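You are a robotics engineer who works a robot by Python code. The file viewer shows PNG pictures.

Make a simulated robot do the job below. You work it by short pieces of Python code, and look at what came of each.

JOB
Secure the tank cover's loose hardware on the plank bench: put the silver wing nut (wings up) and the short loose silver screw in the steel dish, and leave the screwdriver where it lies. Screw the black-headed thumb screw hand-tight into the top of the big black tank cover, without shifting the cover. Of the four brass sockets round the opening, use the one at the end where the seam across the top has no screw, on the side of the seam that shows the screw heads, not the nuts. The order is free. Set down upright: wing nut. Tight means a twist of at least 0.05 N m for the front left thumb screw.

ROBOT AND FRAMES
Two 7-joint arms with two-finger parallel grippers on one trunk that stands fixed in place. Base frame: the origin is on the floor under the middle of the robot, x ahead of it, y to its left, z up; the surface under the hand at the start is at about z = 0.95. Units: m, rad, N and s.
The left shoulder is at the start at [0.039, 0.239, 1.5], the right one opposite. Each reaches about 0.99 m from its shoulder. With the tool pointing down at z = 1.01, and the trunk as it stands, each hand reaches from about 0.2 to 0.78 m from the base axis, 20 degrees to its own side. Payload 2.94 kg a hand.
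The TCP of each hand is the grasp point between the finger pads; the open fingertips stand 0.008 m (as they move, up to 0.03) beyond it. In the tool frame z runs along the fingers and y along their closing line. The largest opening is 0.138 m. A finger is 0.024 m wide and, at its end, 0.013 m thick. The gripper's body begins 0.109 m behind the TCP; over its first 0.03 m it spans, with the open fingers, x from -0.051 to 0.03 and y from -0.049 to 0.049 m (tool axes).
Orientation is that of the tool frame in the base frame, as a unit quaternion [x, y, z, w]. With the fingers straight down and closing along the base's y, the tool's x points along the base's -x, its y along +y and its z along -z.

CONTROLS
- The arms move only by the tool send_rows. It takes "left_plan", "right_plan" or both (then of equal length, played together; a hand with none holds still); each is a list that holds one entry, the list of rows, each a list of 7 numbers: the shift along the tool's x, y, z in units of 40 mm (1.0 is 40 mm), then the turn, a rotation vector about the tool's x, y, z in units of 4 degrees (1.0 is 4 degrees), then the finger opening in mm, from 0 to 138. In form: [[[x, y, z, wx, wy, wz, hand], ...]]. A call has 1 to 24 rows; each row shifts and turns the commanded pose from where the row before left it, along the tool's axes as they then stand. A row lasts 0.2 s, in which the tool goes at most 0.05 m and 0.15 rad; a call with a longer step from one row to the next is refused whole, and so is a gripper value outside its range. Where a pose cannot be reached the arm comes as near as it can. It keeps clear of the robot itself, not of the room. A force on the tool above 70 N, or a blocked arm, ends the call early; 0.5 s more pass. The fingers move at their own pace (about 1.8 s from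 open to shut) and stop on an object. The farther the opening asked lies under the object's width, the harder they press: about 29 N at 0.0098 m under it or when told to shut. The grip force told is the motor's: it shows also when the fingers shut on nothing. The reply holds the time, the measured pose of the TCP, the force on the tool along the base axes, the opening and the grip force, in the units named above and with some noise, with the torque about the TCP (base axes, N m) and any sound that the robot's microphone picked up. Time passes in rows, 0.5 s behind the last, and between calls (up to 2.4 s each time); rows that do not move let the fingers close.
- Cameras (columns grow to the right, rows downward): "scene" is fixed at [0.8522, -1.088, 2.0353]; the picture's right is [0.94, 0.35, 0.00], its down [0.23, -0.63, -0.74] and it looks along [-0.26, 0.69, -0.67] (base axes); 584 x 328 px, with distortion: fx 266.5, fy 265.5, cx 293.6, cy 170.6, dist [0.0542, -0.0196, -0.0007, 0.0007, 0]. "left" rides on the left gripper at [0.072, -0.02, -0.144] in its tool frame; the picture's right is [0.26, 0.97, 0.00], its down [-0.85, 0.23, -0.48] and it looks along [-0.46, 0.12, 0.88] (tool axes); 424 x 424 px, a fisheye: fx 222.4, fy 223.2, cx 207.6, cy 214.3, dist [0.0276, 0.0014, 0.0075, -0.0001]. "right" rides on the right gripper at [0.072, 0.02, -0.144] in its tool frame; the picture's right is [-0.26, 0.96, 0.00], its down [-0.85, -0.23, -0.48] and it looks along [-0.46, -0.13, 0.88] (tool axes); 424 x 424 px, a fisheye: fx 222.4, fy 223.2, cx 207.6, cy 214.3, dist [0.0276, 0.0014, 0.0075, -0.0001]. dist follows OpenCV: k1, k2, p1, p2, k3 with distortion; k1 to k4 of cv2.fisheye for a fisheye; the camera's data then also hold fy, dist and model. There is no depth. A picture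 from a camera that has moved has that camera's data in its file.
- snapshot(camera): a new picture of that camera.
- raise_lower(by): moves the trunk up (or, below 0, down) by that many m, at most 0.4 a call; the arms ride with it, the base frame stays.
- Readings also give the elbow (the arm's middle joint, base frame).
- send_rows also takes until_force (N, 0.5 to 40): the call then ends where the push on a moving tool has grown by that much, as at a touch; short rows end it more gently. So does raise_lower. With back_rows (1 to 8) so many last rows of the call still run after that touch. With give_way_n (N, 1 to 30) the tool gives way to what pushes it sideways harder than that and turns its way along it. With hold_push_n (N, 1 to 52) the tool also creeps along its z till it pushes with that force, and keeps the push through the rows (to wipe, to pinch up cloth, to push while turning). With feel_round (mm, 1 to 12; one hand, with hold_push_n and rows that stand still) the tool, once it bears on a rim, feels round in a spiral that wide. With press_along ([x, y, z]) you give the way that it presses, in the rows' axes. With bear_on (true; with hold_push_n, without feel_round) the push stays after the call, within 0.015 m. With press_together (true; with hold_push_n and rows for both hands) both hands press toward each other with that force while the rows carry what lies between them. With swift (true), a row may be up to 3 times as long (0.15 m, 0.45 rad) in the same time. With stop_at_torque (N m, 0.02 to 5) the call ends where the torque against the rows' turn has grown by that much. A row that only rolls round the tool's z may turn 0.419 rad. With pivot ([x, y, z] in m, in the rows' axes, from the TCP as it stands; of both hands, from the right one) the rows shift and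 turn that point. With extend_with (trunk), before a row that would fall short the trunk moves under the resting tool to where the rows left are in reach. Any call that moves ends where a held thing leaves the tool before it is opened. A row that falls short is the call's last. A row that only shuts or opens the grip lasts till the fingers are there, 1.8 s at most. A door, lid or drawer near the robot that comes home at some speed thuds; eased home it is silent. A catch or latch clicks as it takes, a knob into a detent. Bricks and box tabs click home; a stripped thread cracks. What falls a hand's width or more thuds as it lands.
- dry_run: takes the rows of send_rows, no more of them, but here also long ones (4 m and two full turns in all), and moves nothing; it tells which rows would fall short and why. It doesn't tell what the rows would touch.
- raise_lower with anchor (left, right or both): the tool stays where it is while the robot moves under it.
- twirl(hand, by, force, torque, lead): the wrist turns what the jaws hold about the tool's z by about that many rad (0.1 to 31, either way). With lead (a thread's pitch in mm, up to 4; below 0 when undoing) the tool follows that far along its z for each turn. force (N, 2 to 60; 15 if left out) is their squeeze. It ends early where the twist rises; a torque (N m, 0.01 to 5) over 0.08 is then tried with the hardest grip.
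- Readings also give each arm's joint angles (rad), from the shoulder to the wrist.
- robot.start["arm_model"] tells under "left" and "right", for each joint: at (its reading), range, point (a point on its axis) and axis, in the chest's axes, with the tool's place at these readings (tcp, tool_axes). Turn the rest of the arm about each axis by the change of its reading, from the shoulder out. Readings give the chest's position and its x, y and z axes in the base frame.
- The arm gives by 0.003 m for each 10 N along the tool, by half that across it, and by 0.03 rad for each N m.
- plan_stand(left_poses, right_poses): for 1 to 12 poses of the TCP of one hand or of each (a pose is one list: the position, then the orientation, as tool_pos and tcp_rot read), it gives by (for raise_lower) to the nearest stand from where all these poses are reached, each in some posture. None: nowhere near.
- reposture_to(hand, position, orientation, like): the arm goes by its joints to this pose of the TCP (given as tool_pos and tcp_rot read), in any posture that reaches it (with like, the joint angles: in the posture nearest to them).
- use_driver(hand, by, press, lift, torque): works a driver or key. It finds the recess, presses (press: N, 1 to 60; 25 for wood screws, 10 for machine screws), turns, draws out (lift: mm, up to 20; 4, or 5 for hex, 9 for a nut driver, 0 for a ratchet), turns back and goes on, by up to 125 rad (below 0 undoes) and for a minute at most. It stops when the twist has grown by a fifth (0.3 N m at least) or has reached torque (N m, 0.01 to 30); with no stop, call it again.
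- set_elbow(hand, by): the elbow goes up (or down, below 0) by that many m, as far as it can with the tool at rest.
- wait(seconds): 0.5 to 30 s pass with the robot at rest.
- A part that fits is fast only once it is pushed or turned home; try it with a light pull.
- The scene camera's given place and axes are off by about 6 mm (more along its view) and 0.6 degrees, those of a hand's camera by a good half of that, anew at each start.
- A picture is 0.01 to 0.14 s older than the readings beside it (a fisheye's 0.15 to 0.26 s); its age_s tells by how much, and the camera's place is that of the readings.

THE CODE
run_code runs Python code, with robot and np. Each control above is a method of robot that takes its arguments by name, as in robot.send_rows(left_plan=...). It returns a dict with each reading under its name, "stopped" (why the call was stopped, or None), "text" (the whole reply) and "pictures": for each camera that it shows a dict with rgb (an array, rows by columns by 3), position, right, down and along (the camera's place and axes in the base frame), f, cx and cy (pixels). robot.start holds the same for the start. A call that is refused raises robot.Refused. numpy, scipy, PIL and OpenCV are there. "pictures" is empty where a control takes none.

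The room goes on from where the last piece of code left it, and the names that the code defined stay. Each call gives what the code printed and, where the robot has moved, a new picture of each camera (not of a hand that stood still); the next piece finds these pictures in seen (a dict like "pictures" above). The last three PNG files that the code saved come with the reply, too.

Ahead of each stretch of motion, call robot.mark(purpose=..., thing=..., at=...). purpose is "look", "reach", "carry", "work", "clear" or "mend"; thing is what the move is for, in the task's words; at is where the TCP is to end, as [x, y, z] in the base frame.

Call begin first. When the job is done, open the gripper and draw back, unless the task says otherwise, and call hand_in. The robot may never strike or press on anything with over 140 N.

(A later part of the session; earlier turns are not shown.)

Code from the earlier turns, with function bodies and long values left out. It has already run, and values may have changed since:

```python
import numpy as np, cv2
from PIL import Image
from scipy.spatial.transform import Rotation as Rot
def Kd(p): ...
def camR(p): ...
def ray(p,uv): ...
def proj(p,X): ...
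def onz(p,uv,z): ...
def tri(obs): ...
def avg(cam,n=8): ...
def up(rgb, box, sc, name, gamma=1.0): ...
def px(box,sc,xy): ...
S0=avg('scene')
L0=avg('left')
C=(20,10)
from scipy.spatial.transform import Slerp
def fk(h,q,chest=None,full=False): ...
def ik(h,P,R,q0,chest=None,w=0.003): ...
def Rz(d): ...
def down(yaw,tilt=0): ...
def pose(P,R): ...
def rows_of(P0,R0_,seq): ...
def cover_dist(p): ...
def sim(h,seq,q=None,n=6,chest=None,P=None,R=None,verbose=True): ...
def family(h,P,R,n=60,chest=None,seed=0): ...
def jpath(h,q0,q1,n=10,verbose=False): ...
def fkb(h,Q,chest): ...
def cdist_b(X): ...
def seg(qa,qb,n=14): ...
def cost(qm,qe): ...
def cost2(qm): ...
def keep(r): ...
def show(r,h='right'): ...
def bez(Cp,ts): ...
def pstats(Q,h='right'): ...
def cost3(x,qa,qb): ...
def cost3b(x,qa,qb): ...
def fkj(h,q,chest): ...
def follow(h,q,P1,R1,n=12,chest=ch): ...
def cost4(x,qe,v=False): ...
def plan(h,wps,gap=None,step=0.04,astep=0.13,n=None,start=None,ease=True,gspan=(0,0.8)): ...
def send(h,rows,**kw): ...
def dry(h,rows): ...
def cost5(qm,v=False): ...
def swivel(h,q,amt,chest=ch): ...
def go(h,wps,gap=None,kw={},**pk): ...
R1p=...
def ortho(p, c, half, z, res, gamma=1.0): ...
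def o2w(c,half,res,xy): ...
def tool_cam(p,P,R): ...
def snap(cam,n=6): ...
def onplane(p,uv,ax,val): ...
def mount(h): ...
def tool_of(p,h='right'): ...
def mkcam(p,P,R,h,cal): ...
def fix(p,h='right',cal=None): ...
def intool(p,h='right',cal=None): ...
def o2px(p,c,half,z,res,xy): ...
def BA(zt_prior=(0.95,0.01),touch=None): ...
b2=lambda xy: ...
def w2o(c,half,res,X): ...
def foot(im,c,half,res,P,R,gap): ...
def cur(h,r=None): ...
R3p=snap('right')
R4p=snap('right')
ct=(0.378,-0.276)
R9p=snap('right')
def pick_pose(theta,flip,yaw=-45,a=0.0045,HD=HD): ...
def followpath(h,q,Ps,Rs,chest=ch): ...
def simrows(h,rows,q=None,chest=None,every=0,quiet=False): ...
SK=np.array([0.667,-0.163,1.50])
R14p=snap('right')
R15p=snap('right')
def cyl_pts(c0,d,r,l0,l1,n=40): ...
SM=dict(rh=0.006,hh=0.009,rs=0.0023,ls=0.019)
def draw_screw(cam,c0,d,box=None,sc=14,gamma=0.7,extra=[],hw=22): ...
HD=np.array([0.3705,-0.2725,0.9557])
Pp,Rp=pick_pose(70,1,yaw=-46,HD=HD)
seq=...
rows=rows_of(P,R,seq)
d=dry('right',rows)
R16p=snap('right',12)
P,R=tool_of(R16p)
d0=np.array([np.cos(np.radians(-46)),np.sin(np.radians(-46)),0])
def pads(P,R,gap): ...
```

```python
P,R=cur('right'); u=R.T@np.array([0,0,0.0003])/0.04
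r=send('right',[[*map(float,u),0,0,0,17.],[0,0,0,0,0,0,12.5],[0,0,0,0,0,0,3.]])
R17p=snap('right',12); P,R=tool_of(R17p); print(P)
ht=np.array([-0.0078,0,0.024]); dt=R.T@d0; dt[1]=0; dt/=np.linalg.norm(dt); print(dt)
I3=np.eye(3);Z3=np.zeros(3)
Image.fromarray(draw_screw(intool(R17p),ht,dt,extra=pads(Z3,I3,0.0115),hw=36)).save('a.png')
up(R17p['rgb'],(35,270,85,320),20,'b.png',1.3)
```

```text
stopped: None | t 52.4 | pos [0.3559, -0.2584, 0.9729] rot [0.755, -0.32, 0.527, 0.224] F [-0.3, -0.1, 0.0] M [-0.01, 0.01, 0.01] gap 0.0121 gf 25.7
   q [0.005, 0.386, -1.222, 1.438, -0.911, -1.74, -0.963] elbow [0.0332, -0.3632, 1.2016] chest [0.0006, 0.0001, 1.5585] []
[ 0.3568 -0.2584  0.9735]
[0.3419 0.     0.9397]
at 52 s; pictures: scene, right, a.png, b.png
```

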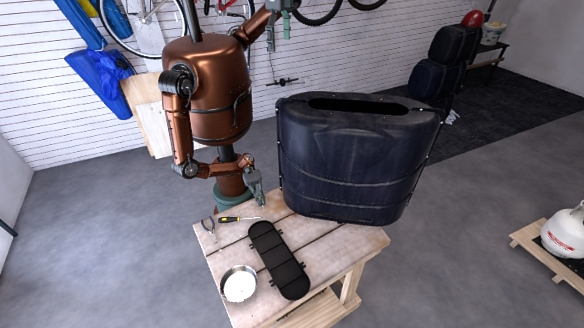

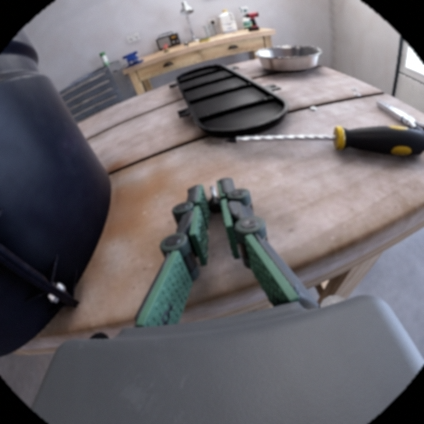

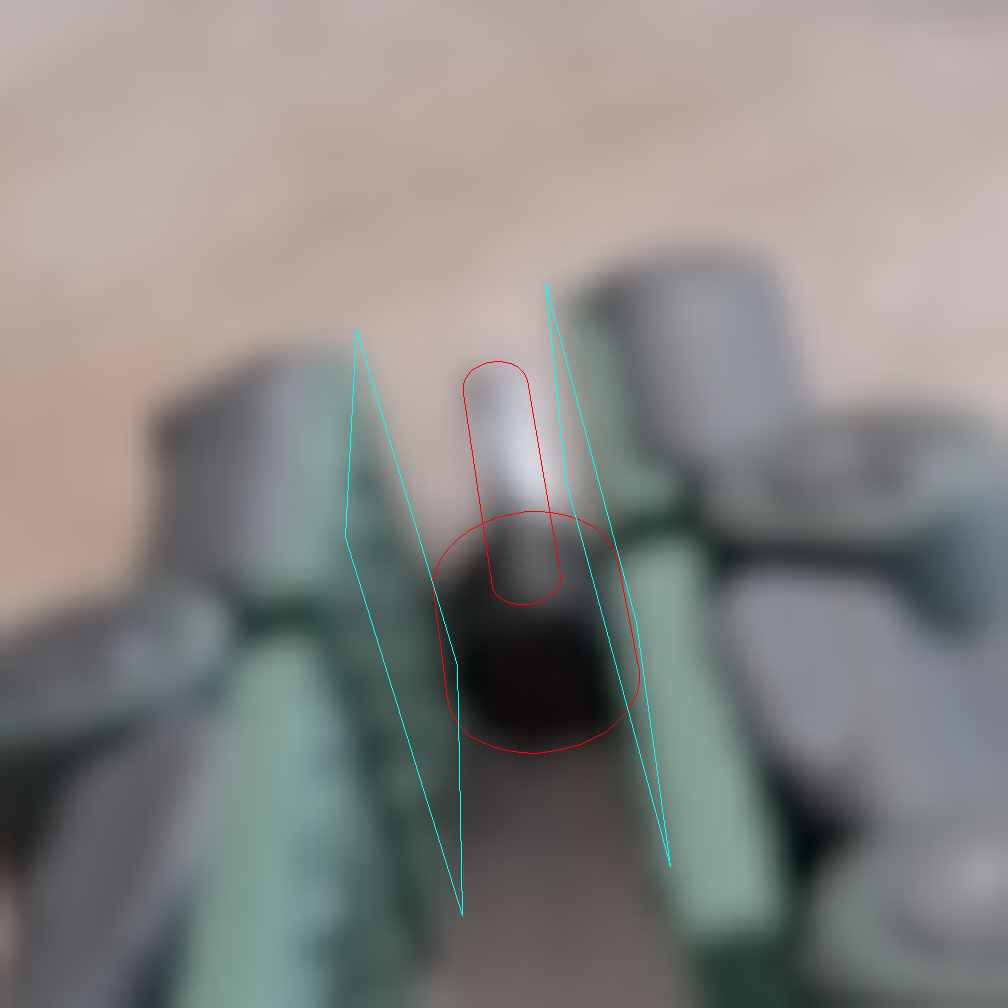

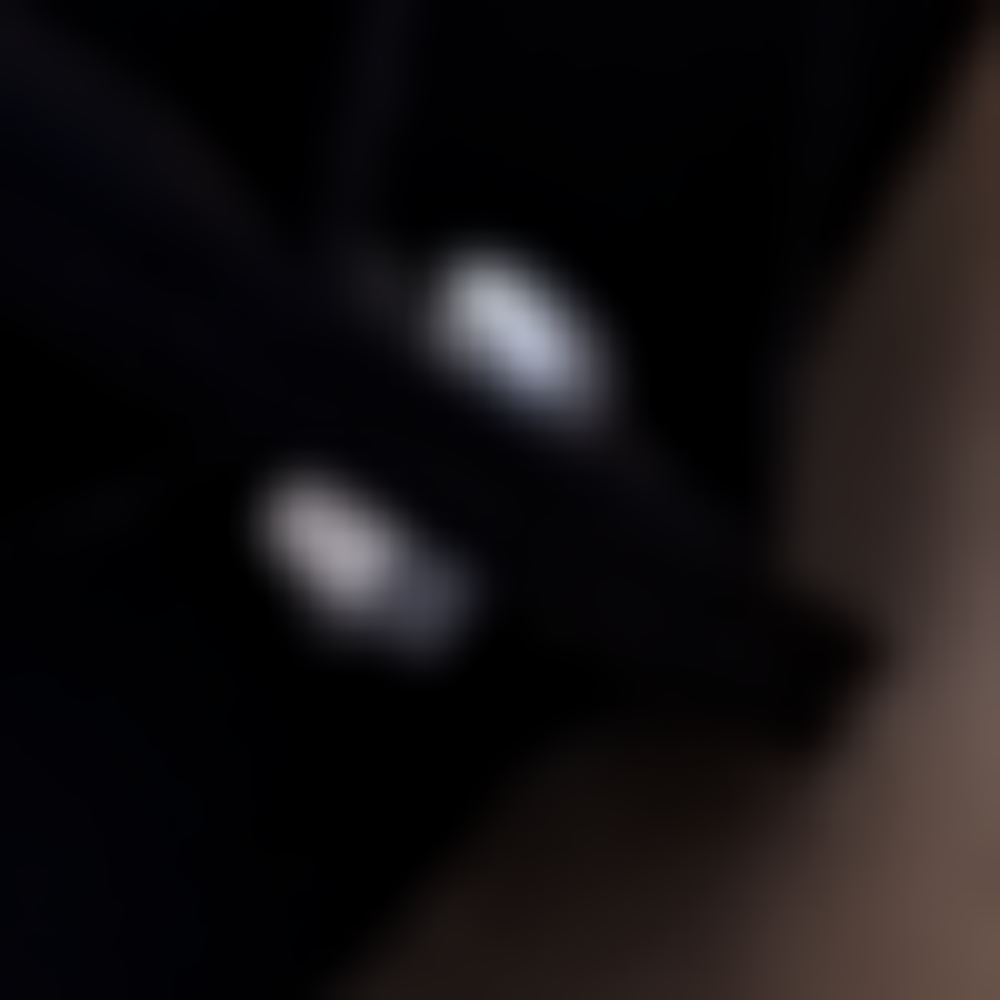

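```python
P,R=cur('right'); al=20; psi=95
Rs_=down(psi,-al); sl=Slerp([0,1],Rot.from_matrix([R,Rs_])); print((Rot.from_matrix(Rs_@R.T)).magnitude())
S=lambda t: sl(t).as_matrix()
tipt=ht+dt*0.0225; print(tipt)
Ps_=SK-Rs_@tipt; print(Ps_)
wps=[(P+[0,0,0.025],R),([0.40,-0.39,1.09],S(0.35)),([0.46,-0.46,1.35],S(0.7)),([0.52,-0.40,1.56],S(0.93)),([0.63,-0.24,1.595],Rs_)]
rows=plan('right',wps); print(len(rows)); qs=simrows('right',rows,every=2); print(dry('right',plan('right',wps,n=24)))
full=wps+[(Ps_+[0,0,0.02],Rs_),(Ps_,Rs_)]+[(SK-down(p,-al)@tipt,down(p,-al)) for p in range(psi-30,-100,-30)]
qs=simrows('right',plan('right',full,n=60),every=4); print(dry('right',rows_of(P,R,[(a,b,3.) for a,b in full])))
```

```text
1.682106509859828
[-0.0001  0.      0.0451]
[ 0.6684 -0.1785  1.5424]
25
    [ 0.36 -0.26  0.99] [ 0.    0.41 -1.22  1.51 -0.92 -1.77 -1.01] [ 0.03 -0.37  1.2 ] [ 0.19 -0.08  1.08] 0.173
    [ 0.37 -0.31  1.04] [-0.04  0.56 -1.07  1.85 -0.74 -1.75 -1.13] [ 0.02 -0.42  1.23] [ 0.22 -0.14  1.17] 0.152
    [ 0.39 -0.37  1.07] [-0.07  0.68 -0.84  2.08 -0.41 -1.68 -1.21] [ 0.02 -0.47  1.25] [ 0.27 -0.22  1.24] 0.141
    [ 0.41 -0.4   1.11] [-0.05  0.75 -0.57  2.23 -0.01 -1.74 -1.3 ] [ 0.03 -0.49  1.27] [ 0.32 -0.29  1.33] 0.142
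    [ 0.42 -0.43  1.18] [ 0.03  0.78 -0.26  2.31  0.4  -1.91 -1.37] [ 0.06 -0.51  1.29] [ 0.36 -0.36  1.42] 0.155
    [ 0.44 -0.45  1.26] [ 0.16  0.95 -0.1   2.31  0.83 -1.98 -1.26] [ 0.1  -0.55  1.35] [ 0.39 -0.4   1.5 ] 0.172
    [ 0.46 -0.46  1.33] [ 0.31  1.13 -0.02  2.23  1.21 -2.   -1.16] [ 0.13 -0.58  1.42] [ 0.42 -0.43  1.59] 0.188
    [ 0.47 -0.45  1.41] [ 0.52  1.27 -0.04  2.09  1.52 -2.01 -1.08] [ 0.16 -0.59  1.49] [ 0.45 -0.46  1.66] 0.216
    [ 0.49 -0.44  1.48] [ 0.79  1.36 -0.19  1.92  1.76 -2.01 -1.01] [ 0.19 -0.59  1.56] [ 0.48 -0.47  1.74] 0.256
    [ 0.51 -0.41  1.55] [ 1.13  1.38 -0.43  1.72  1.94 -2.01 -0.95] [ 0.22 -0.57  1.61] [ 0.51 -0.47  1.8 ] 0.294
    [ 0.56 -0.35  1.58] [ 1.34  1.24 -0.58  1.55  1.96 -2.   -0.87] [ 0.28 -0.53  1.63] [ 0.56 -0.43  1.83] 0.29
    [ 0.6  -0.29  1.59] [ 1.45  1.07 -0.64  1.41  1.9  -2.   -0.82] [ 0.33 -0.48  1.64] [ 0.61 -0.37  1.83] 0.28
    [ 0.63 -0.24  1.59] [ 1.52  0.95 -0.68  1.29  1.85 -1.98 -0.81] [ 0.35 -0.44  1.65] [ 0.64 -0.33  1.84] 0.252
end q [ 1.52  0.95 -0.68  1.29  1.85 -1.98 -0.81] elbow [ 0.35 -0.44  1.65] wrist [ 0.64 -0.33  1.84] clear 0.141 err 0.0000 maxJ6 2.01
every row is in reach
    [ 0.36 -0.26  0.99] [ 0.    0.4  -1.22  1.5  -0.92 -1.76 -1.  ] [ 0.03 -0.37  1.2 ] [ 0.19 -0.08  1.08] 0.173
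    [ 0.38 -0.35  1.06] [-0.06  0.65 -0.91  2.02 -0.52 -1.7  -1.19] [ 0.02 -0.46  1.25] [ 0.26 -0.2   1.22] 0.142
    [ 0.41 -0.42  1.14] [-0.02  0.76 -0.42  2.28  0.19 -1.81 -1.34] [ 0.04 -0.5   1.28] [ 0.34 -0.32  1.37] 0.147
    [ 0.44 -0.45  1.27] [ 0.18  0.98 -0.08  2.3   0.9  -2.   -1.24] [ 0.11 -0.55  1.36] [ 0.39 -0.41  1.52] 0.175
    [ 0.47 -0.46  1.4 ] [ 0.5   1.26 -0.04  2.1   1.49 -2.01 -1.08] [ 0.16 -0.59  1.48] [ 0.44 -0.45  1.66] 0.213
    [ 0.5  -0.42  1.53] [ 1.01  1.39 -0.35  1.79  1.89 -2.01 -0.97] [ 0.21 -0.58  1.6 ] [ 0.5  -0.47  1.78] 0.283
    [ 0.57 -0.32  1.58] [ 1.38  1.17 -0.6   1.49  1.94 -2.01 -0.84] [ 0.3  -0.51  1.63] [ 0.58 -0.41  1.83] 0.285
    [ 0.65 -0.21  1.59] [ 1.54  0.87 -0.7   1.23  1.81 -1.96 -0.81] [ 0.37 -0.41  1.65] [ 0.66 -0.3   1.83] 0.23
    [ 0.66 -0.18  1.54] [ 1.47  0.86 -0.73  1.35  1.74 -1.81 -0.56] [ 0.37 -0.42  1.62] [ 0.65 -0.27  1.78] 0.198
    [ 0.66 -0.18  1.54] [ 1.43  0.93 -0.75  1.56  1.66 -1.72 -0.03] [ 0.36 -0.44  1.62] [ 0.61 -0.25  1.78] 0.208
    [ 0.65 -0.17  1.54] [ 1.45  0.95 -0.81  1.7   1.55 -1.7   0.49] [ 0.35 -0.45  1.62] [ 0.58 -0.22  1.78] 0.207
    [ 0.65 -0.16  1.54] [ 1.49  0.91 -0.88  1.74  1.45 -1.77  1.  ] [ 0.36 -0.43  1.63] [ 0.56 -0.17  1.78] 0.198
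    [ 0.65 -0.16  1.54] [ 1.55  0.83 -0.94  1.69  1.39 -1.88  1.45] [ 0.38 -0.4   1.64] [ 0.57 -0.13  1.78] 0.186
    [ 0.66 -0.15  1.54] [ 1.61  0.73 -1.    1.56  1.38 -2.    1.85] [ 0.39 -0.36  1.65] [ 0.59 -0.09  1.78] 0.178
    [ 0.66 -0.15  1.54] [ 1.75  0.66 -1.18  1.35  1.51 -2.01  2.22] [ 0.39 -0.32  1.69] [ 0.63 -0.07  1.78] 0.196
end q [ 1.81  0.6  -1.28  1.19  1.61 -2.01  2.4 ] elbow [ 0.4  -0.29  1.7 ] wrist [ 0.66 -0.06  1.78] clear 0.140 err 0.0000 maxJ6 2.01
every row is in reach
at 52 s; pictures: scene
```

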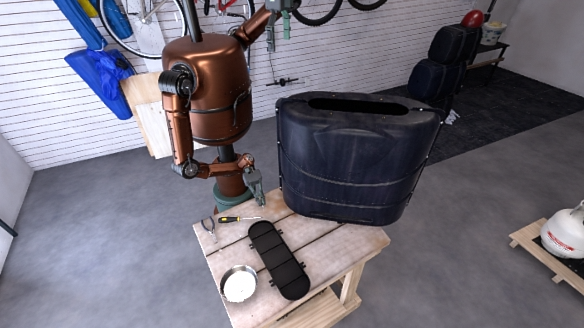

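```python
robot.mark(purpose='carry',thing='black-headed thumb screw',at=[float(v) for v in Ps_])
wps=[(P+[0,-0.002,0.025],R),([0.395,-0.42,1.09],S(0.42)),([0.455,-0.49,1.35],S(0.75)),([0.52,-0.41,1.56],S(0.95)),([0.625,-0.25,1.595],Rs_)]
rows=plan('right',wps); print(len(rows)); qs=simrows('right',rows,every=2); d=dry('right',plan('right',wps,n=24)); print(d)
if 'every row' in d: r=send('right',rows[:14])
R18p=snap('right',10)
Image.fromarray(draw_screw(intool(R18p),ht,dt,extra=pads(Z3,I3,0.0115),hw=36)).save('a.png')
```

```text
26
    [ 0.36 -0.26  0.99] [ 0.    0.41 -1.22  1.51 -0.92 -1.77 -1.01] [ 0.03 -0.37  1.2 ] [ 0.19 -0.08  1.08] 0.173
    [ 0.37 -0.31  1.04] [-0.05  0.57 -1.07  1.85 -0.74 -1.74 -1.12] [ 0.02 -0.43  1.23] [ 0.22 -0.15  1.17] 0.158
    [ 0.38 -0.38  1.06] [-0.09  0.71 -0.85  2.07 -0.41 -1.66 -1.18] [ 0.01 -0.48  1.26] [ 0.26 -0.23  1.24] 0.153
    [ 0.39 -0.42  1.09] [-0.1   0.81 -0.58  2.2  -0.   -1.64 -1.25] [ 0.01 -0.51  1.29] [ 0.3  -0.31  1.3 ] 0.163
    [ 0.41 -0.45  1.15] [-0.05  0.87 -0.28  2.27  0.46 -1.76 -1.32] [ 0.03 -0.53  1.31] [ 0.35 -0.38  1.39] 0.181
    [ 0.43 -0.47  1.22] [ 0.06  0.92 -0.04  2.26  0.81 -1.92 -1.34] [ 0.07 -0.54  1.33] [ 0.38 -0.43  1.47] 0.203
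    [ 0.44 -0.49  1.3 ] [ 0.19  1.05  0.08  2.19  1.13 -2.   -1.27] [ 0.11 -0.57  1.38] [ 0.41 -0.47  1.55] 0.221
    [ 0.46 -0.49  1.37] [ 0.37  1.22  0.07  2.06  1.44 -2.   -1.18] [ 0.14 -0.59  1.46] [ 0.44 -0.49  1.63] 0.239
    [ 0.48 -0.47  1.45] [ 0.61  1.34 -0.05  1.92  1.69 -2.01 -1.1 ] [ 0.17 -0.6   1.53] [ 0.47 -0.5   1.7 ] 0.265
    [ 0.5  -0.44  1.52] [ 0.94  1.4  -0.29  1.76  1.89 -2.01 -1.02] [ 0.2  -0.58  1.59] [ 0.49 -0.5   1.77] 0.293
    [ 0.53 -0.39  1.57] [ 1.24  1.34 -0.52  1.6   1.98 -2.   -0.94] [ 0.24 -0.56  1.63] [ 0.54 -0.47  1.81] 0.301
    [ 0.57 -0.33  1.59] [ 1.39  1.18 -0.61  1.48  1.95 -2.01 -0.85] [ 0.3  -0.51  1.64] [ 0.58 -0.41  1.83] 0.288
    [ 0.62 -0.26  1.59] [ 1.49  1.01 -0.66  1.34  1.88 -1.99 -0.82] [ 0.34 -0.46  1.65] [ 0.62 -0.35  1.84] 0.267
end q [ 1.5   0.97 -0.67  1.31  1.86 -1.98 -0.81] elbow [ 0.35 -0.45  1.65] wrist [ 0.63 -0.34  1.84] clear 0.153 err 0.0000 maxJ6 2.01
every row is in reach
stopped: None | t 55.8 | pos [0.4534, -0.4896, 1.3376] rot [0.789, -0.611, 0.054, -0.026] F [0.0, 0.2, 0.3] M [0.0, -0.02, 0.0] gap 0.0121 gf 24.7
   q [0.257, 1.421, -0.082, 2.136, 1.45, -1.705, -1.175] elbow [0.0975, -0.616, 1.5147] chest [0.0008, 0.0, 1.5593] []
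at 56 s; pictures: scene, right, a.png
```

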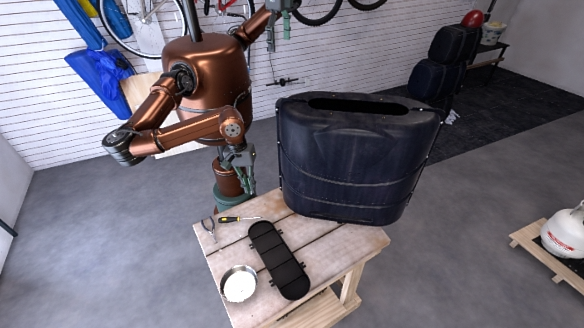

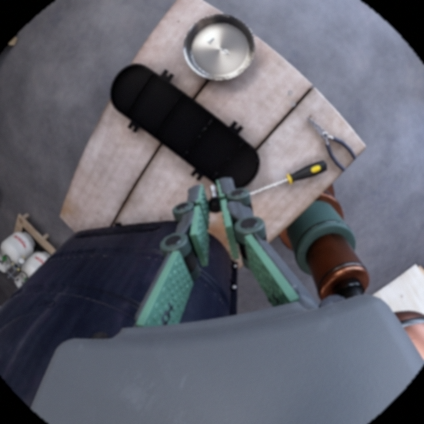

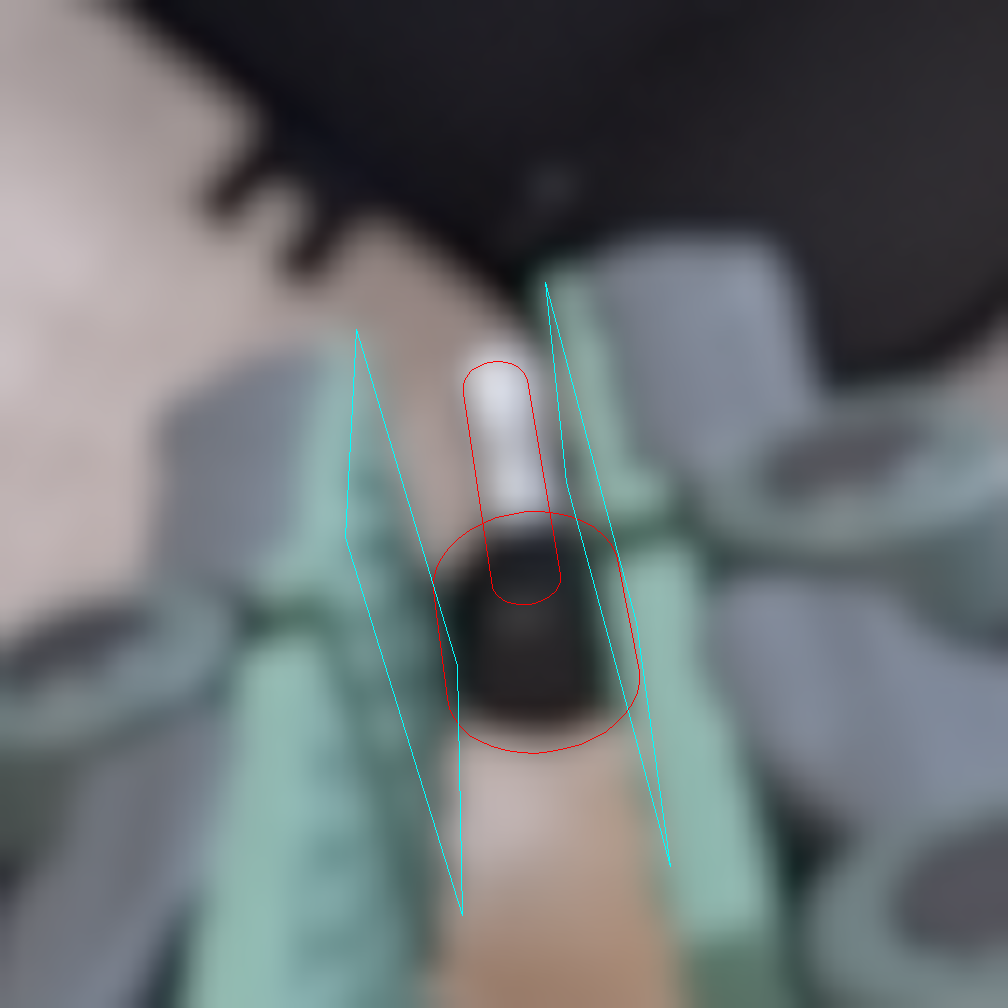

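```python
wps=[([0.51,-0.43,1.555],S(0.95)),([0.635,-0.235,1.592],Rs_)]
simrows('right',plan('right',wps))
r=go('right',wps)
R19p=snap('right',10); L2=snap('left',10); S2=snap('scene',10)
print(proj(fix(R19p),SK))
up(R19p['rgb'],(100,140,320,320),6,'a.png',0.7)
up(L2['rgb'],(60,170,230,300),8,'b.png',0.7)
Image.fromarray(draw_screw(intool(R19p),ht,dt,extra=pads(Z3,I3,0.0115),hw=36)).save('c.png')
```

```text
end q [ 1.52  0.93 -0.68  1.28  1.84 -1.98 -0.81] elbow [ 0.36 -0.44  1.65] wrist [ 0.64 -0.32  1.83] clear 0.233 err 0.0000 maxJ6 2.01
14 rows
stopped: None | t 59.4 | pos [0.6346, -0.2323, 1.5889] rot [0.726, -0.666, -0.126, -0.118] F [-0.2, 0.0, 0.7] M [0.02, -0.03, -0.03] gap 0.0121 gf 24.2
   q [1.618, 1.0, -0.906, 1.281, 1.969, -1.854, -0.852] elbow [0.3428, -0.4447, 1.678] chest [0.0008, -0.0003, 1.5579] []
[[188.5704 200.2543]]
at 59 s; pictures: scene, right, a.png, b.png, c.png
```

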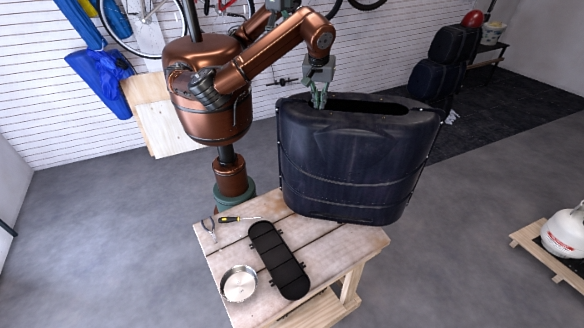

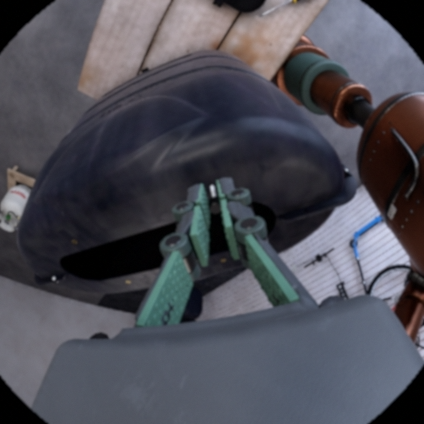

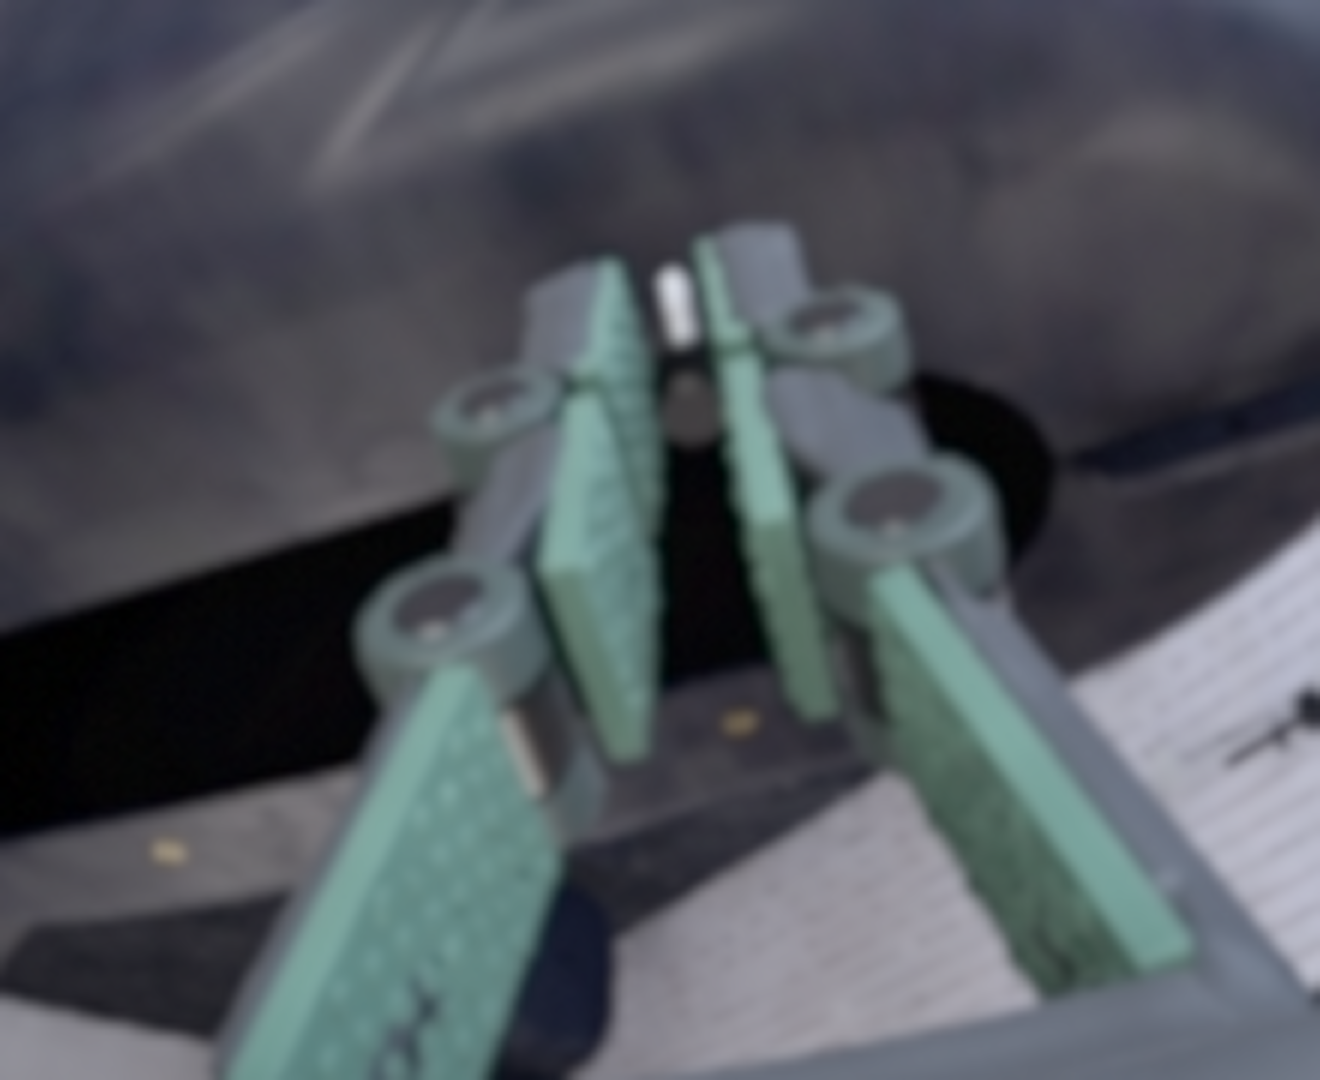

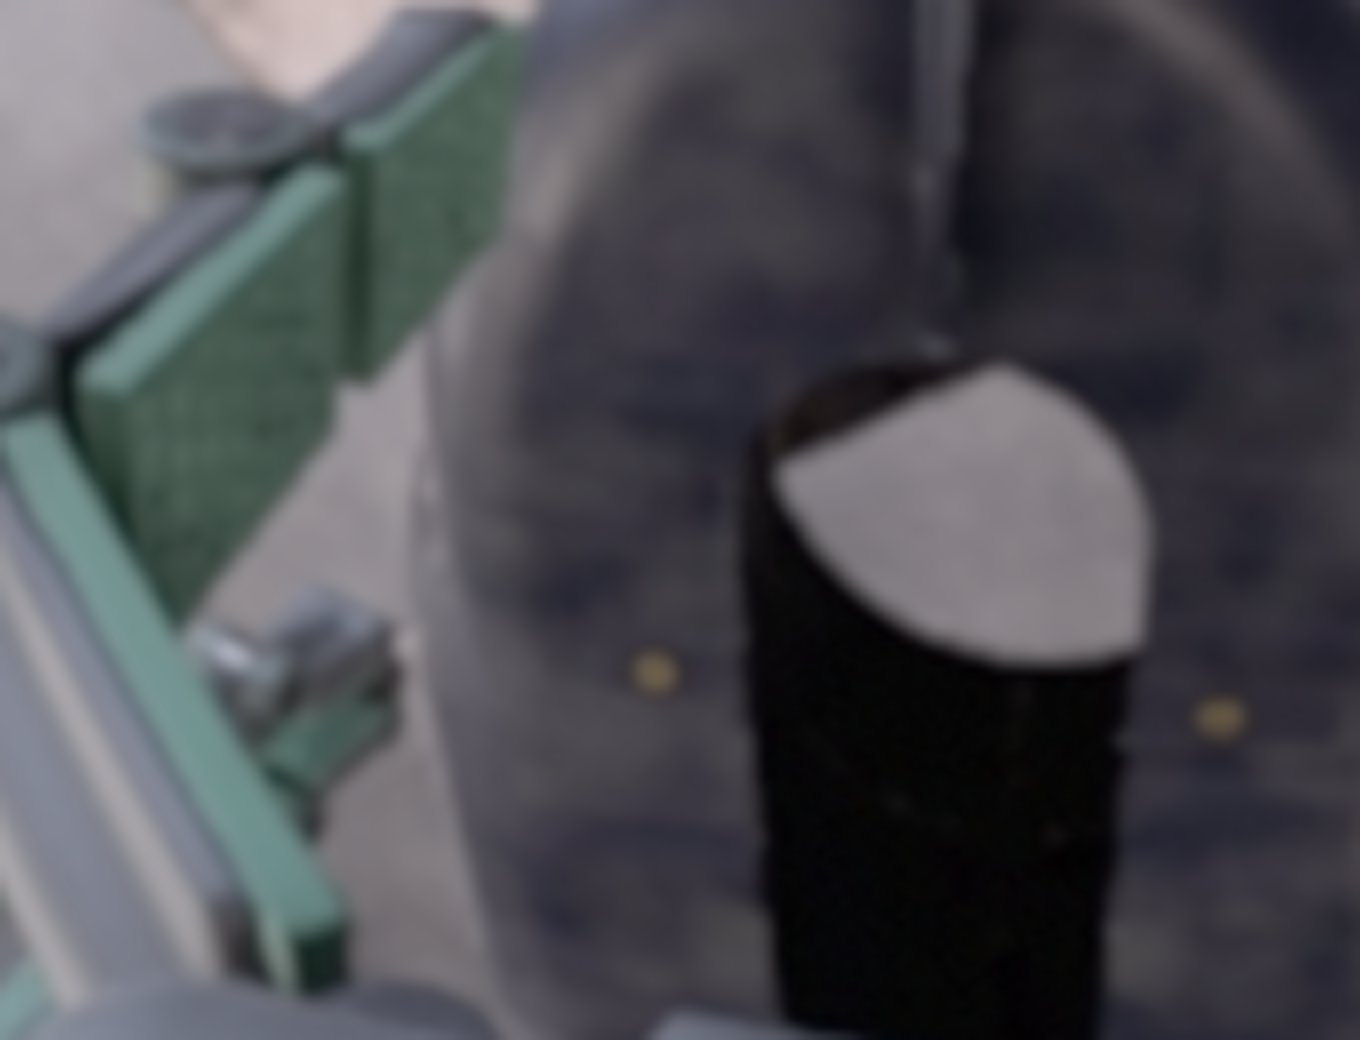

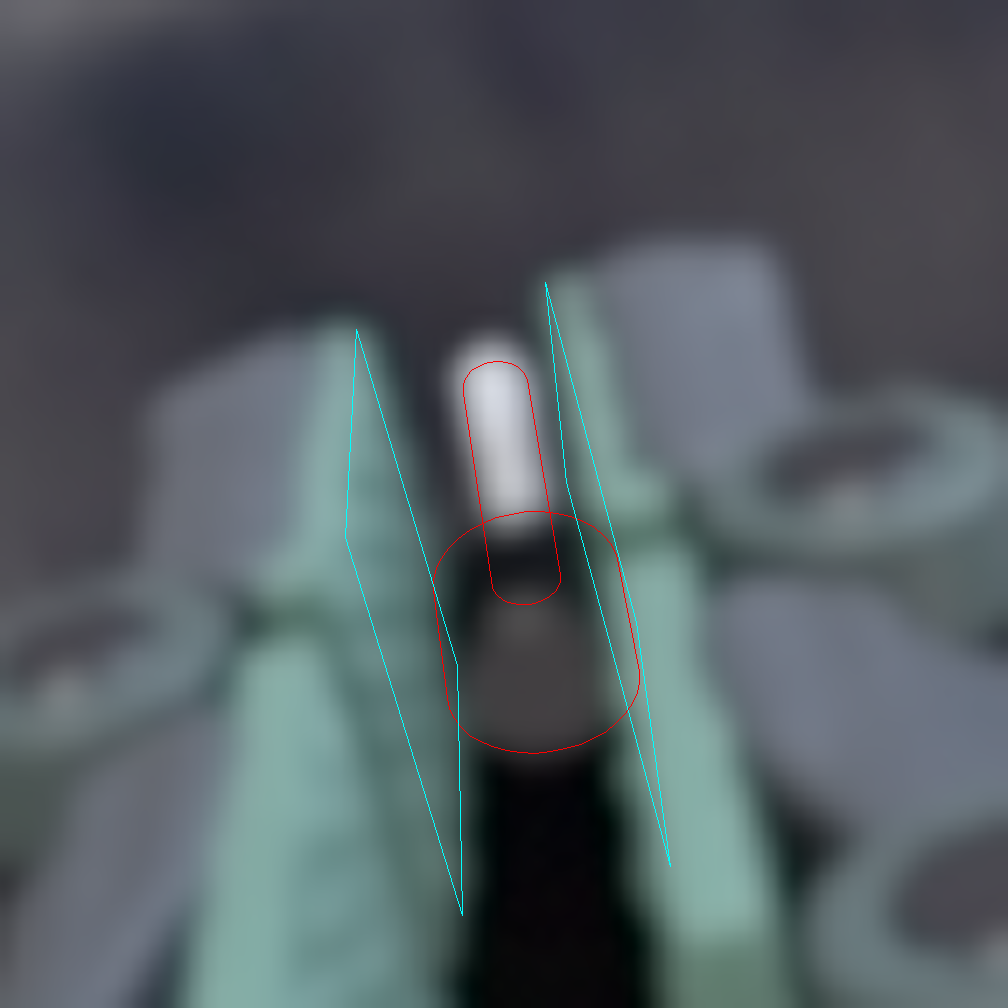

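```python
def brass(p,uv,rad=6):
    u,v=int(round(uv[0])),int(round(uv[1]))
    for _ in range(2):
        a=(np.asarray(p['rgb'],float)[v-rad:v+rad+1,u-rad:u+rad+1]/255)**2.2
        w=(a[...,0]+a[...,1])/2-a[...,2]*0.85; w=w-np.median(w); w=np.clip(w-0.15*w.max(),0,None)
        yy,xx=np.mgrid[v-rad:v+rad+1,u-rad:u+rad+1]; c=np.array([(w*xx).sum(),(w*yy).sum()])/w.sum(); u,v=int(round(c[0])),int(round(c[1]))
    return c
f19=fix(R19p)
sS={k:brass(S0,px((265,80),6,q),3) for k,q in dict(nr=(397,201),nl=(412,94),fl=(698,116),fr=(712,226)).items()}
sL0={k:brass(L0,px(C,4,q)) for k,q in dict(nr=(440,1094),nl=(772,1124)).items()}
sL2={k:brass(L2,px((60,170),8,q)) for k,q in dict(nr=(656,672),nl=(1220,716)).items()}
s19={'nl':brass(R19p,px((100,140),6,(740,720)),4),'fl':brass(R19p,px((100,140),6,(168,852)),4),'fr':brass(R19p,(74,241),4)}
print(sS,sL0,sL2,s19)
print('nl',tri([(f19,s19['nl']),(L2,sL2['nl']),(L0,sL0['nl'])]))
print('nr',tri([(L2,sL2['nr']),(L0,sL0['nr'])]),tri([(L2,sL2['nr']),(L0,sL0['nr']),(S0,sS['nr'])]))
for z in (1.495,1.5,1.505):
    a={k:onz(f19,v,z) for k,v in s19.items()}; print(z,a,'nr=',a['nl']+a['fr']-a['fl'],'L2',onz(L2,sL2['nr'],z),onz(L2,sL2['nl'],z),'L0',onz(L0,sL0['nr'],z))
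```

```text
{'nr': array([330.7114, 112.9881]), 'nl': array([333.1994,  95.1009]), 'fl': array([380.8147,  98.8447]), 'fr': array([383.4926, 116.9692])} {'nr': array([129.6557, 283.3586]), 'nl': array([212.5968, 290.711 ])} {'nr': array([141.4034, 253.6715]), 'nl': array([212.0858, 259.1701])} {'nl': array([222.8973, 260.009 ]), 'fl': array([127.7901, 281.5133]), 'fr': array([ 73.995 , 241.3086])}
nl (array([ 0.64  , -0.0122,  1.5031]), [0.0015, 0.001, 0.0007])
nr (array([ 0.671 , -0.1613,  1.4986]), [0.0003, 0.0003]) (array([ 0.6679, -0.1622,  1.4986]), [0.0025, 0.0026, 0.0051])
1.495 {'nl': array([0.6415, 0.0044, 1.495 ]), 'fl': array([0.8488, 0.0405, 1.495 ]), 'fr': array([ 0.8757, -0.1171,  1.495 ])} nr= [ 0.6684 -0.1532  1.495 ] L2 [ 0.6742 -0.1621  1.495 ] [ 0.6457 -0.011   1.495 ] L0 [ 0.6753 -0.1618  1.495 ]
1.5 {'nl': array([ 0.6412, -0.0044,  1.5   ]), 'fl': array([0.8434, 0.0308, 1.5   ]), 'fr': array([ 0.8697, -0.1228,  1.5   ])} nr= [ 0.6675 -0.1581  1.5   ] L2 [ 0.6698 -0.1613  1.5   ] [ 0.6417 -0.0122  1.5   ] L0 [ 0.6695 -0.1607  1.5   ]
1.505 {'nl': array([ 0.6409, -0.0131,  1.505 ]), 'fl': array([0.8381, 0.0212, 1.505 ]), 'fr': array([ 0.8637, -0.1286,  1.505 ])} nr= [ 0.6665 -0.1629  1.505 ] L2 [ 0.6654 -0.1605  1.505 ] [ 0.6377 -0.0134  1.505 ] L0 [ 0.6637 -0.1596  1.505 ]
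at 59 s; pictures: none, as the robot has not moved
```

```python
SK=np.array([0.6668,-0.162,1.504]); tipt=np.array([0.0002,-0.0002,0.0453])
Ps_=SK-Rs_@tipt
r=go('right',[(Ps_+[-0.005,-0.01,0.027],Rs_),(Ps_+[0,0,0.014],Rs_)],step=0.014)
R20p=snap('right',12); L3=snap('left',12); S3=snap('scene',12); f20=fix(R20p); P,R=tool_of(R20p); print('tip',P+R@tipt,'axis',R@dt)
def ring(c,r,n=24): t=np.linspace(0,2*np.pi,n); return np.array(c)+np.stack([r*np.cos(t),r*np.sin(t),0*t],1)
Image.fromarray(draw_screw(f20,P+R@(tipt-dt*0.0225),R@dt,extra=[ring(SK,0.004)],hw=36)).save('a.png')
up(L3['rgb'],(100,220,180,290),14,'b.png',0.7)
up(S3['rgb'],(305,80,360,130),18,'c.png',0.7)
```

```text
7 rows
stopped: None | t 61.5 | pos [0.6679, -0.1763, 1.5623] rot [0.726, -0.665, -0.13, -0.118] F [0.6, -0.1, 0.7] M [-0.02, 0.0, 0.01] gap 0.0121 gf 25.0
   q [1.635, 0.857, -0.951, 1.171, 1.915, -1.796, -0.86] elbow [0.3688, -0.3967, 1.6707] chest [-0.0001, 0.0, 1.5595] []
tip [ 0.6681 -0.1624  1.5191] axis [-0.0019  0.     -1.    ]
at 61 s; pictures: scene, right, a.png, b.png, c.png
```

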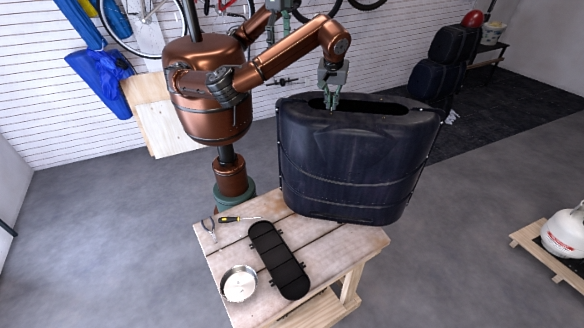

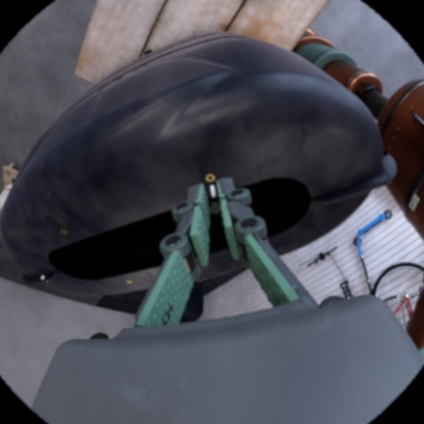

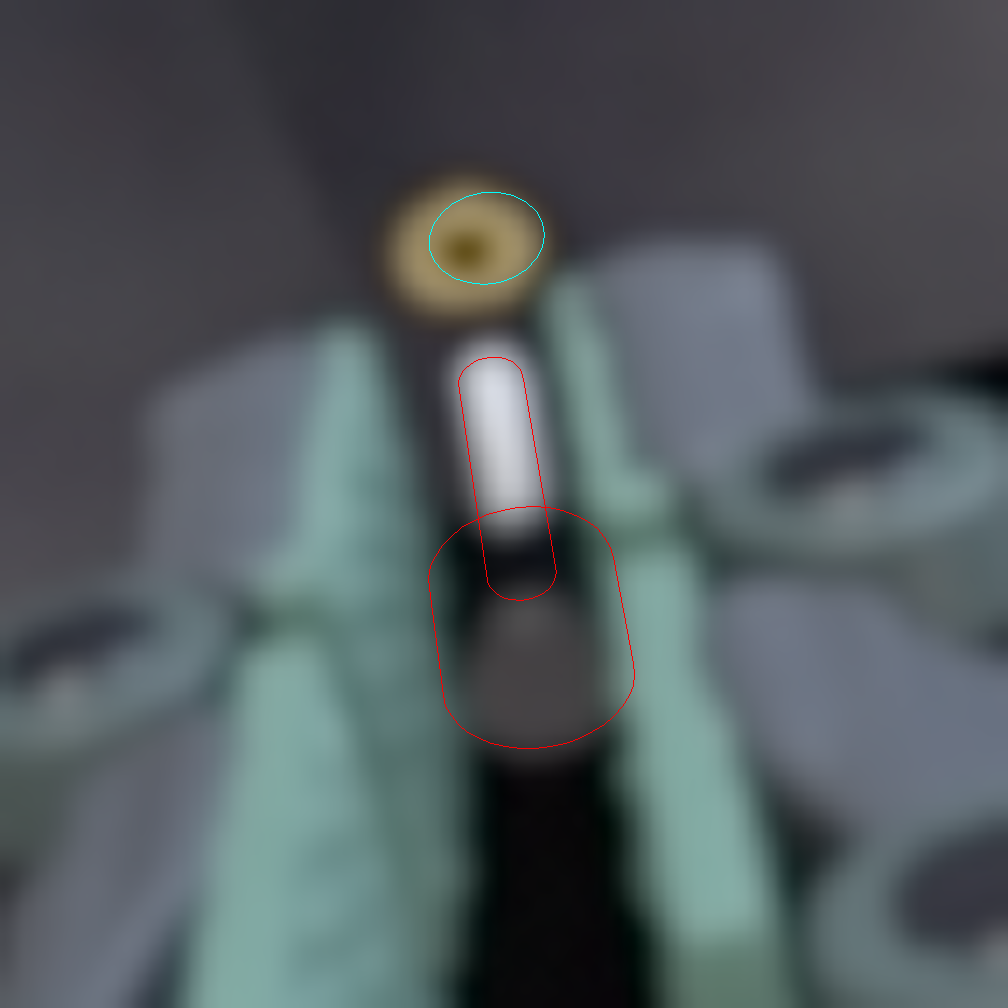

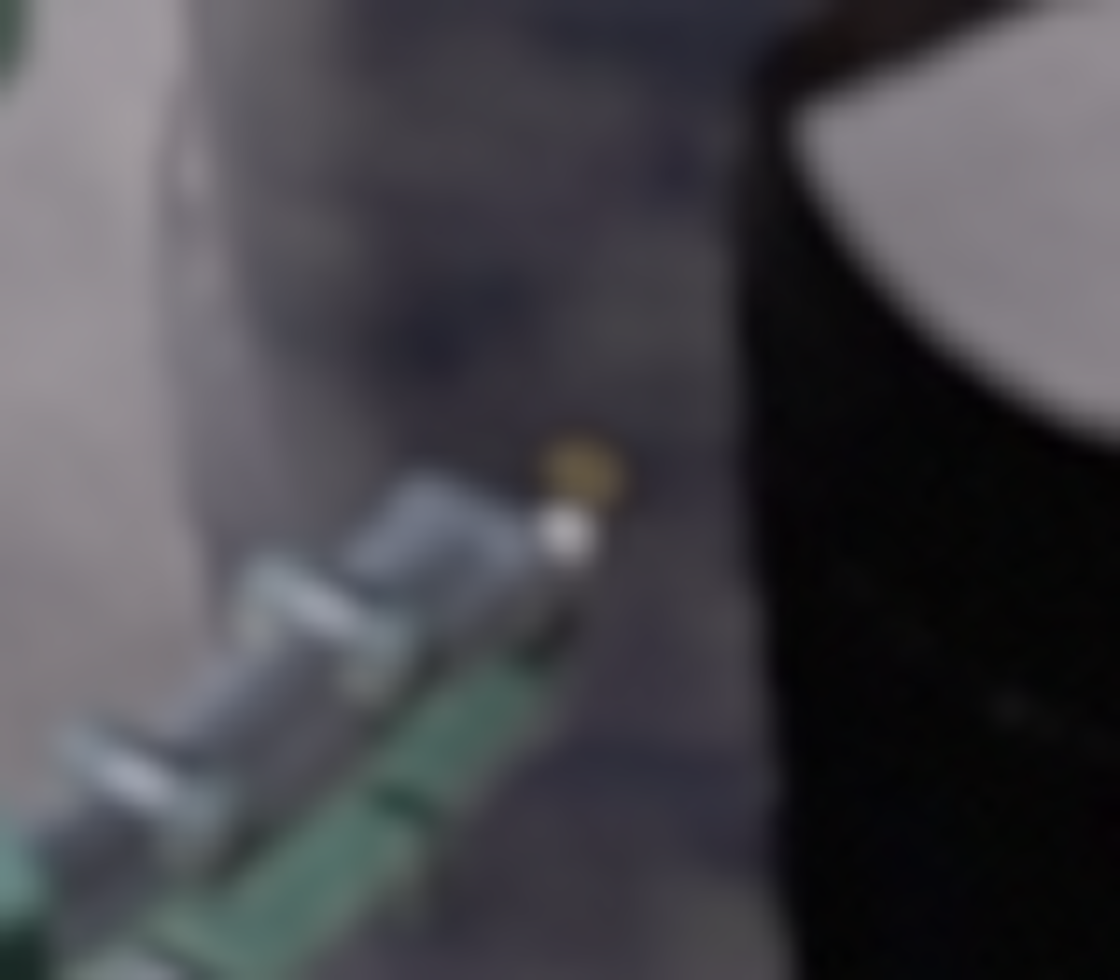

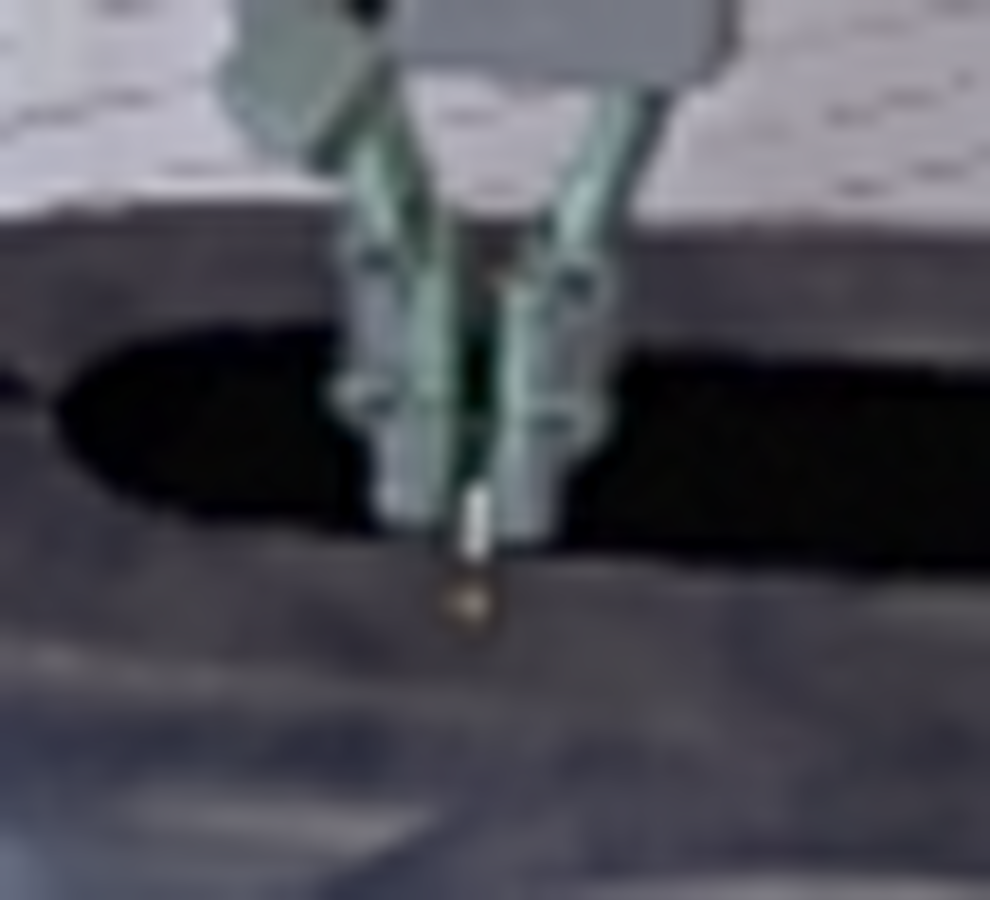

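```python
u=proj(f20,P+R@(tipt-dt*0.0125))[0]; bxs=(int(u[0])-36,int(u[1])-36); print(bxs)
s20=brass(R20p,px(bxs,14,(466,249)),7); print(s20,px(bxs,14,(466,249)))
tipw=P+R@tipt
for z in (1.500,1.502,1.504,1.506,1.508): print(z,onz(f20,s20,z),onz(f20,s20,z)-tipw)
# left camera: shank blob relative to the socket
lin=lambda p:(np.asarray(p['rgb'],float)/255)**2.2
a=lin(L3)[255:261,138:144,2]; print(np.round(lin(L3)[250:263,135:147,0]*100).astype(int)); print(np.round(lin(L3)[250:263,135:147,2]*100).astype(int))
print(brass(L3,sL2['nl']),sL2['nl'],brass(L3,sL2['nr'],4),sL2['nr'])
SL=onz(L3,sL2['nr'],1.504)
for h in (0,0.01,0.015,0.02,0.025,0.03): print(h,proj(L3,SL+[0,0,h])[0],proj(L3,SL+[0,0.001,h])[0])
fr20=brass(R20p,(65,232),4); fl20=brass(R20p,(129,282),4)
print(tri([(f19,s19['fr']),(f20,fr20)]),tri([(f19,s19['fl']),(f20,fl20)]))
```

```text
(177, 160)
[209.8824 177.3627] (209.82142857142856, 177.32142857142858)
1.5 [ 0.6683 -0.1581  1.5   ] [ 0.0003  0.0043 -0.0191]
1.502 [ 0.6683 -0.1597  1.502 ] [ 0.0002  0.0027 -0.0171]
1.504 [ 0.6683 -0.1613  1.504 ] [ 0.0002  0.001  -0.0151]
1.506 [ 0.6682 -0.163   1.506 ] [ 0.0001 -0.0006 -0.0131]
1.508 [ 0.6682 -0.1646  1.508 ] [ 0.0001 -0.0022 -0.0111]
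[[ 1  1  1  1  1  1  1  1  1  1  1  1]
 [ 1  1  1  1  1  2  2  1  1  1  1  1]
 [ 1  1  1  1  2  3  4  3  2  1  1  0]
 [ 1  1  1  1  3  4  5  4  3  1  1  0]
 [ 1  1  1  1  2  4  5  4  3  1  1  1]
 [ 1  1  1  1  3  4  5  4  2  1  1  1]
 [ 3  2  2  4  9 11  8  3  1  1  1  1]
 [ 6  5  5  8 17 22 14  5  1  1  1  1]
 [ 7  7  6  8 16 21 14  5  1  1  1  1]
 [ 6  6  6  6  9 11  8  4  1  1  1  1]
 [ 5  5  4  4  4  5  4  2  1  1  1  1]
 [ 3  3  3  2  2  2  2  2  1  1  1  1]
 [ 3  2  2  2  2  1  1  1  1  1  1  1]]
[[ 1  1  1  1  1  1  1  1  1  1  1  1]
 [ 1  1  1  1  1  1  1  1  1  1  1  1]
 [ 1  1  1  1  1  1  1  1  1  1  1  1]
 [ 1  1  1  1  1  2  2  1  1  1  1  1]
 [ 1  1  1  1  1  1  2  1  1  1  1  1]
 [ 2  2  1  1  2  3  2  2  1  1  1  1]
 [ 6  4  3  5  9 10  6  2  1  1  1  1]
 [ 9  8  7 10 18 22 14  5  1  1  1  1]
 [11 11  9 11 18 22 14  5  2  1  1  1]
 [10 10  8  8 10 12  9  4  1  1  1  1]
 [ 7  8  6  5  5  5  4  2  1  1  1  1]
 [ 5  5  4  3  3  2  2  2  1  1  1  1]
 [ 4  3  3  2  2  2  1  1  1  1  1  1]]
[211.9625 259.1079] [212.0858 259.1701] [140.8556 254.5213] [141.4034 253.6715]
0 [141.3742 253.6634] [141.826  253.7749]
0.01 [140.2375 256.634 ] [140.6968 256.7477]
0.015 [139.6575 258.1558] [140.1207 258.2706]
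0.02 [139.0698 259.7026] [139.5368 259.8185]
0.025 [138.4741 261.2747] [138.9451 261.3918]
0.03 [137.8704 262.8727] [138.3454 262.991 ]
(array([ 0.8788, -0.1142,  1.4926]), [0.0001, 0.0001]) (array([ 0.8159, -0.0182,  1.5261]), [0.0006, 0.0006])
at 61 s; pictures: none, as the robot has not moved
```

```python
def wrow(R,dv,g,rot=(0,0,0)): return [float(v) for v in np.r_[R.T@np.array(dv)/0.04,np.degrees(R.T@np.array(rot))/4,g]]
def look(tag=None,n=12):
    p=snap('right',n); l=snap('left',n); f=fix(p); P,R=tool_of(p); print('tcp',P,'tip',P+R@tipt,'axis',R@dt)
    a=draw_screw(f,P+R@(tipt-dt*0.0225),R@dt,extra=[ring(SK,0.005)],box=(187,164,243,224),sc=16)
    up(l['rgb'],(121,234,161,274),24,'b.png',0.7); b=np.asarray(Image.open('b.png')); import os; os.remove('b.png')
    Image.fromarray(np.hstack([a,b])).save('a.png'); return p,l,P,R
SK=np.array([0.6682,-0.1626,1.5055])
r=send('right',[wrow(R,[0,0,-0.0015],3.)]*6,until_force=1.5)
R21p,L4,P,R=look()
```

```text
stopped: None | t 63.1 | pos [0.6671, -0.1771, 1.5529] rot [0.726, -0.665, -0.13, -0.118] F [-0.7, -0.2, 0.0] M [0.03, 0.01, -0.03] gap 0.0121 gf 24.6
   q [1.616, 0.866, -0.951, 1.199, 1.913, -1.782, -0.852] elbow [0.37, -0.3999, 1.6671] chest [-0.0, -0.0002, 1.5594] []
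tcp [ 0.6671 -0.1773  1.5528] tip [ 0.6659 -0.162   1.5102] axis [-0.0009  0.0014 -1.    ]
at 63 s; pictures: scene, right, a.png
```

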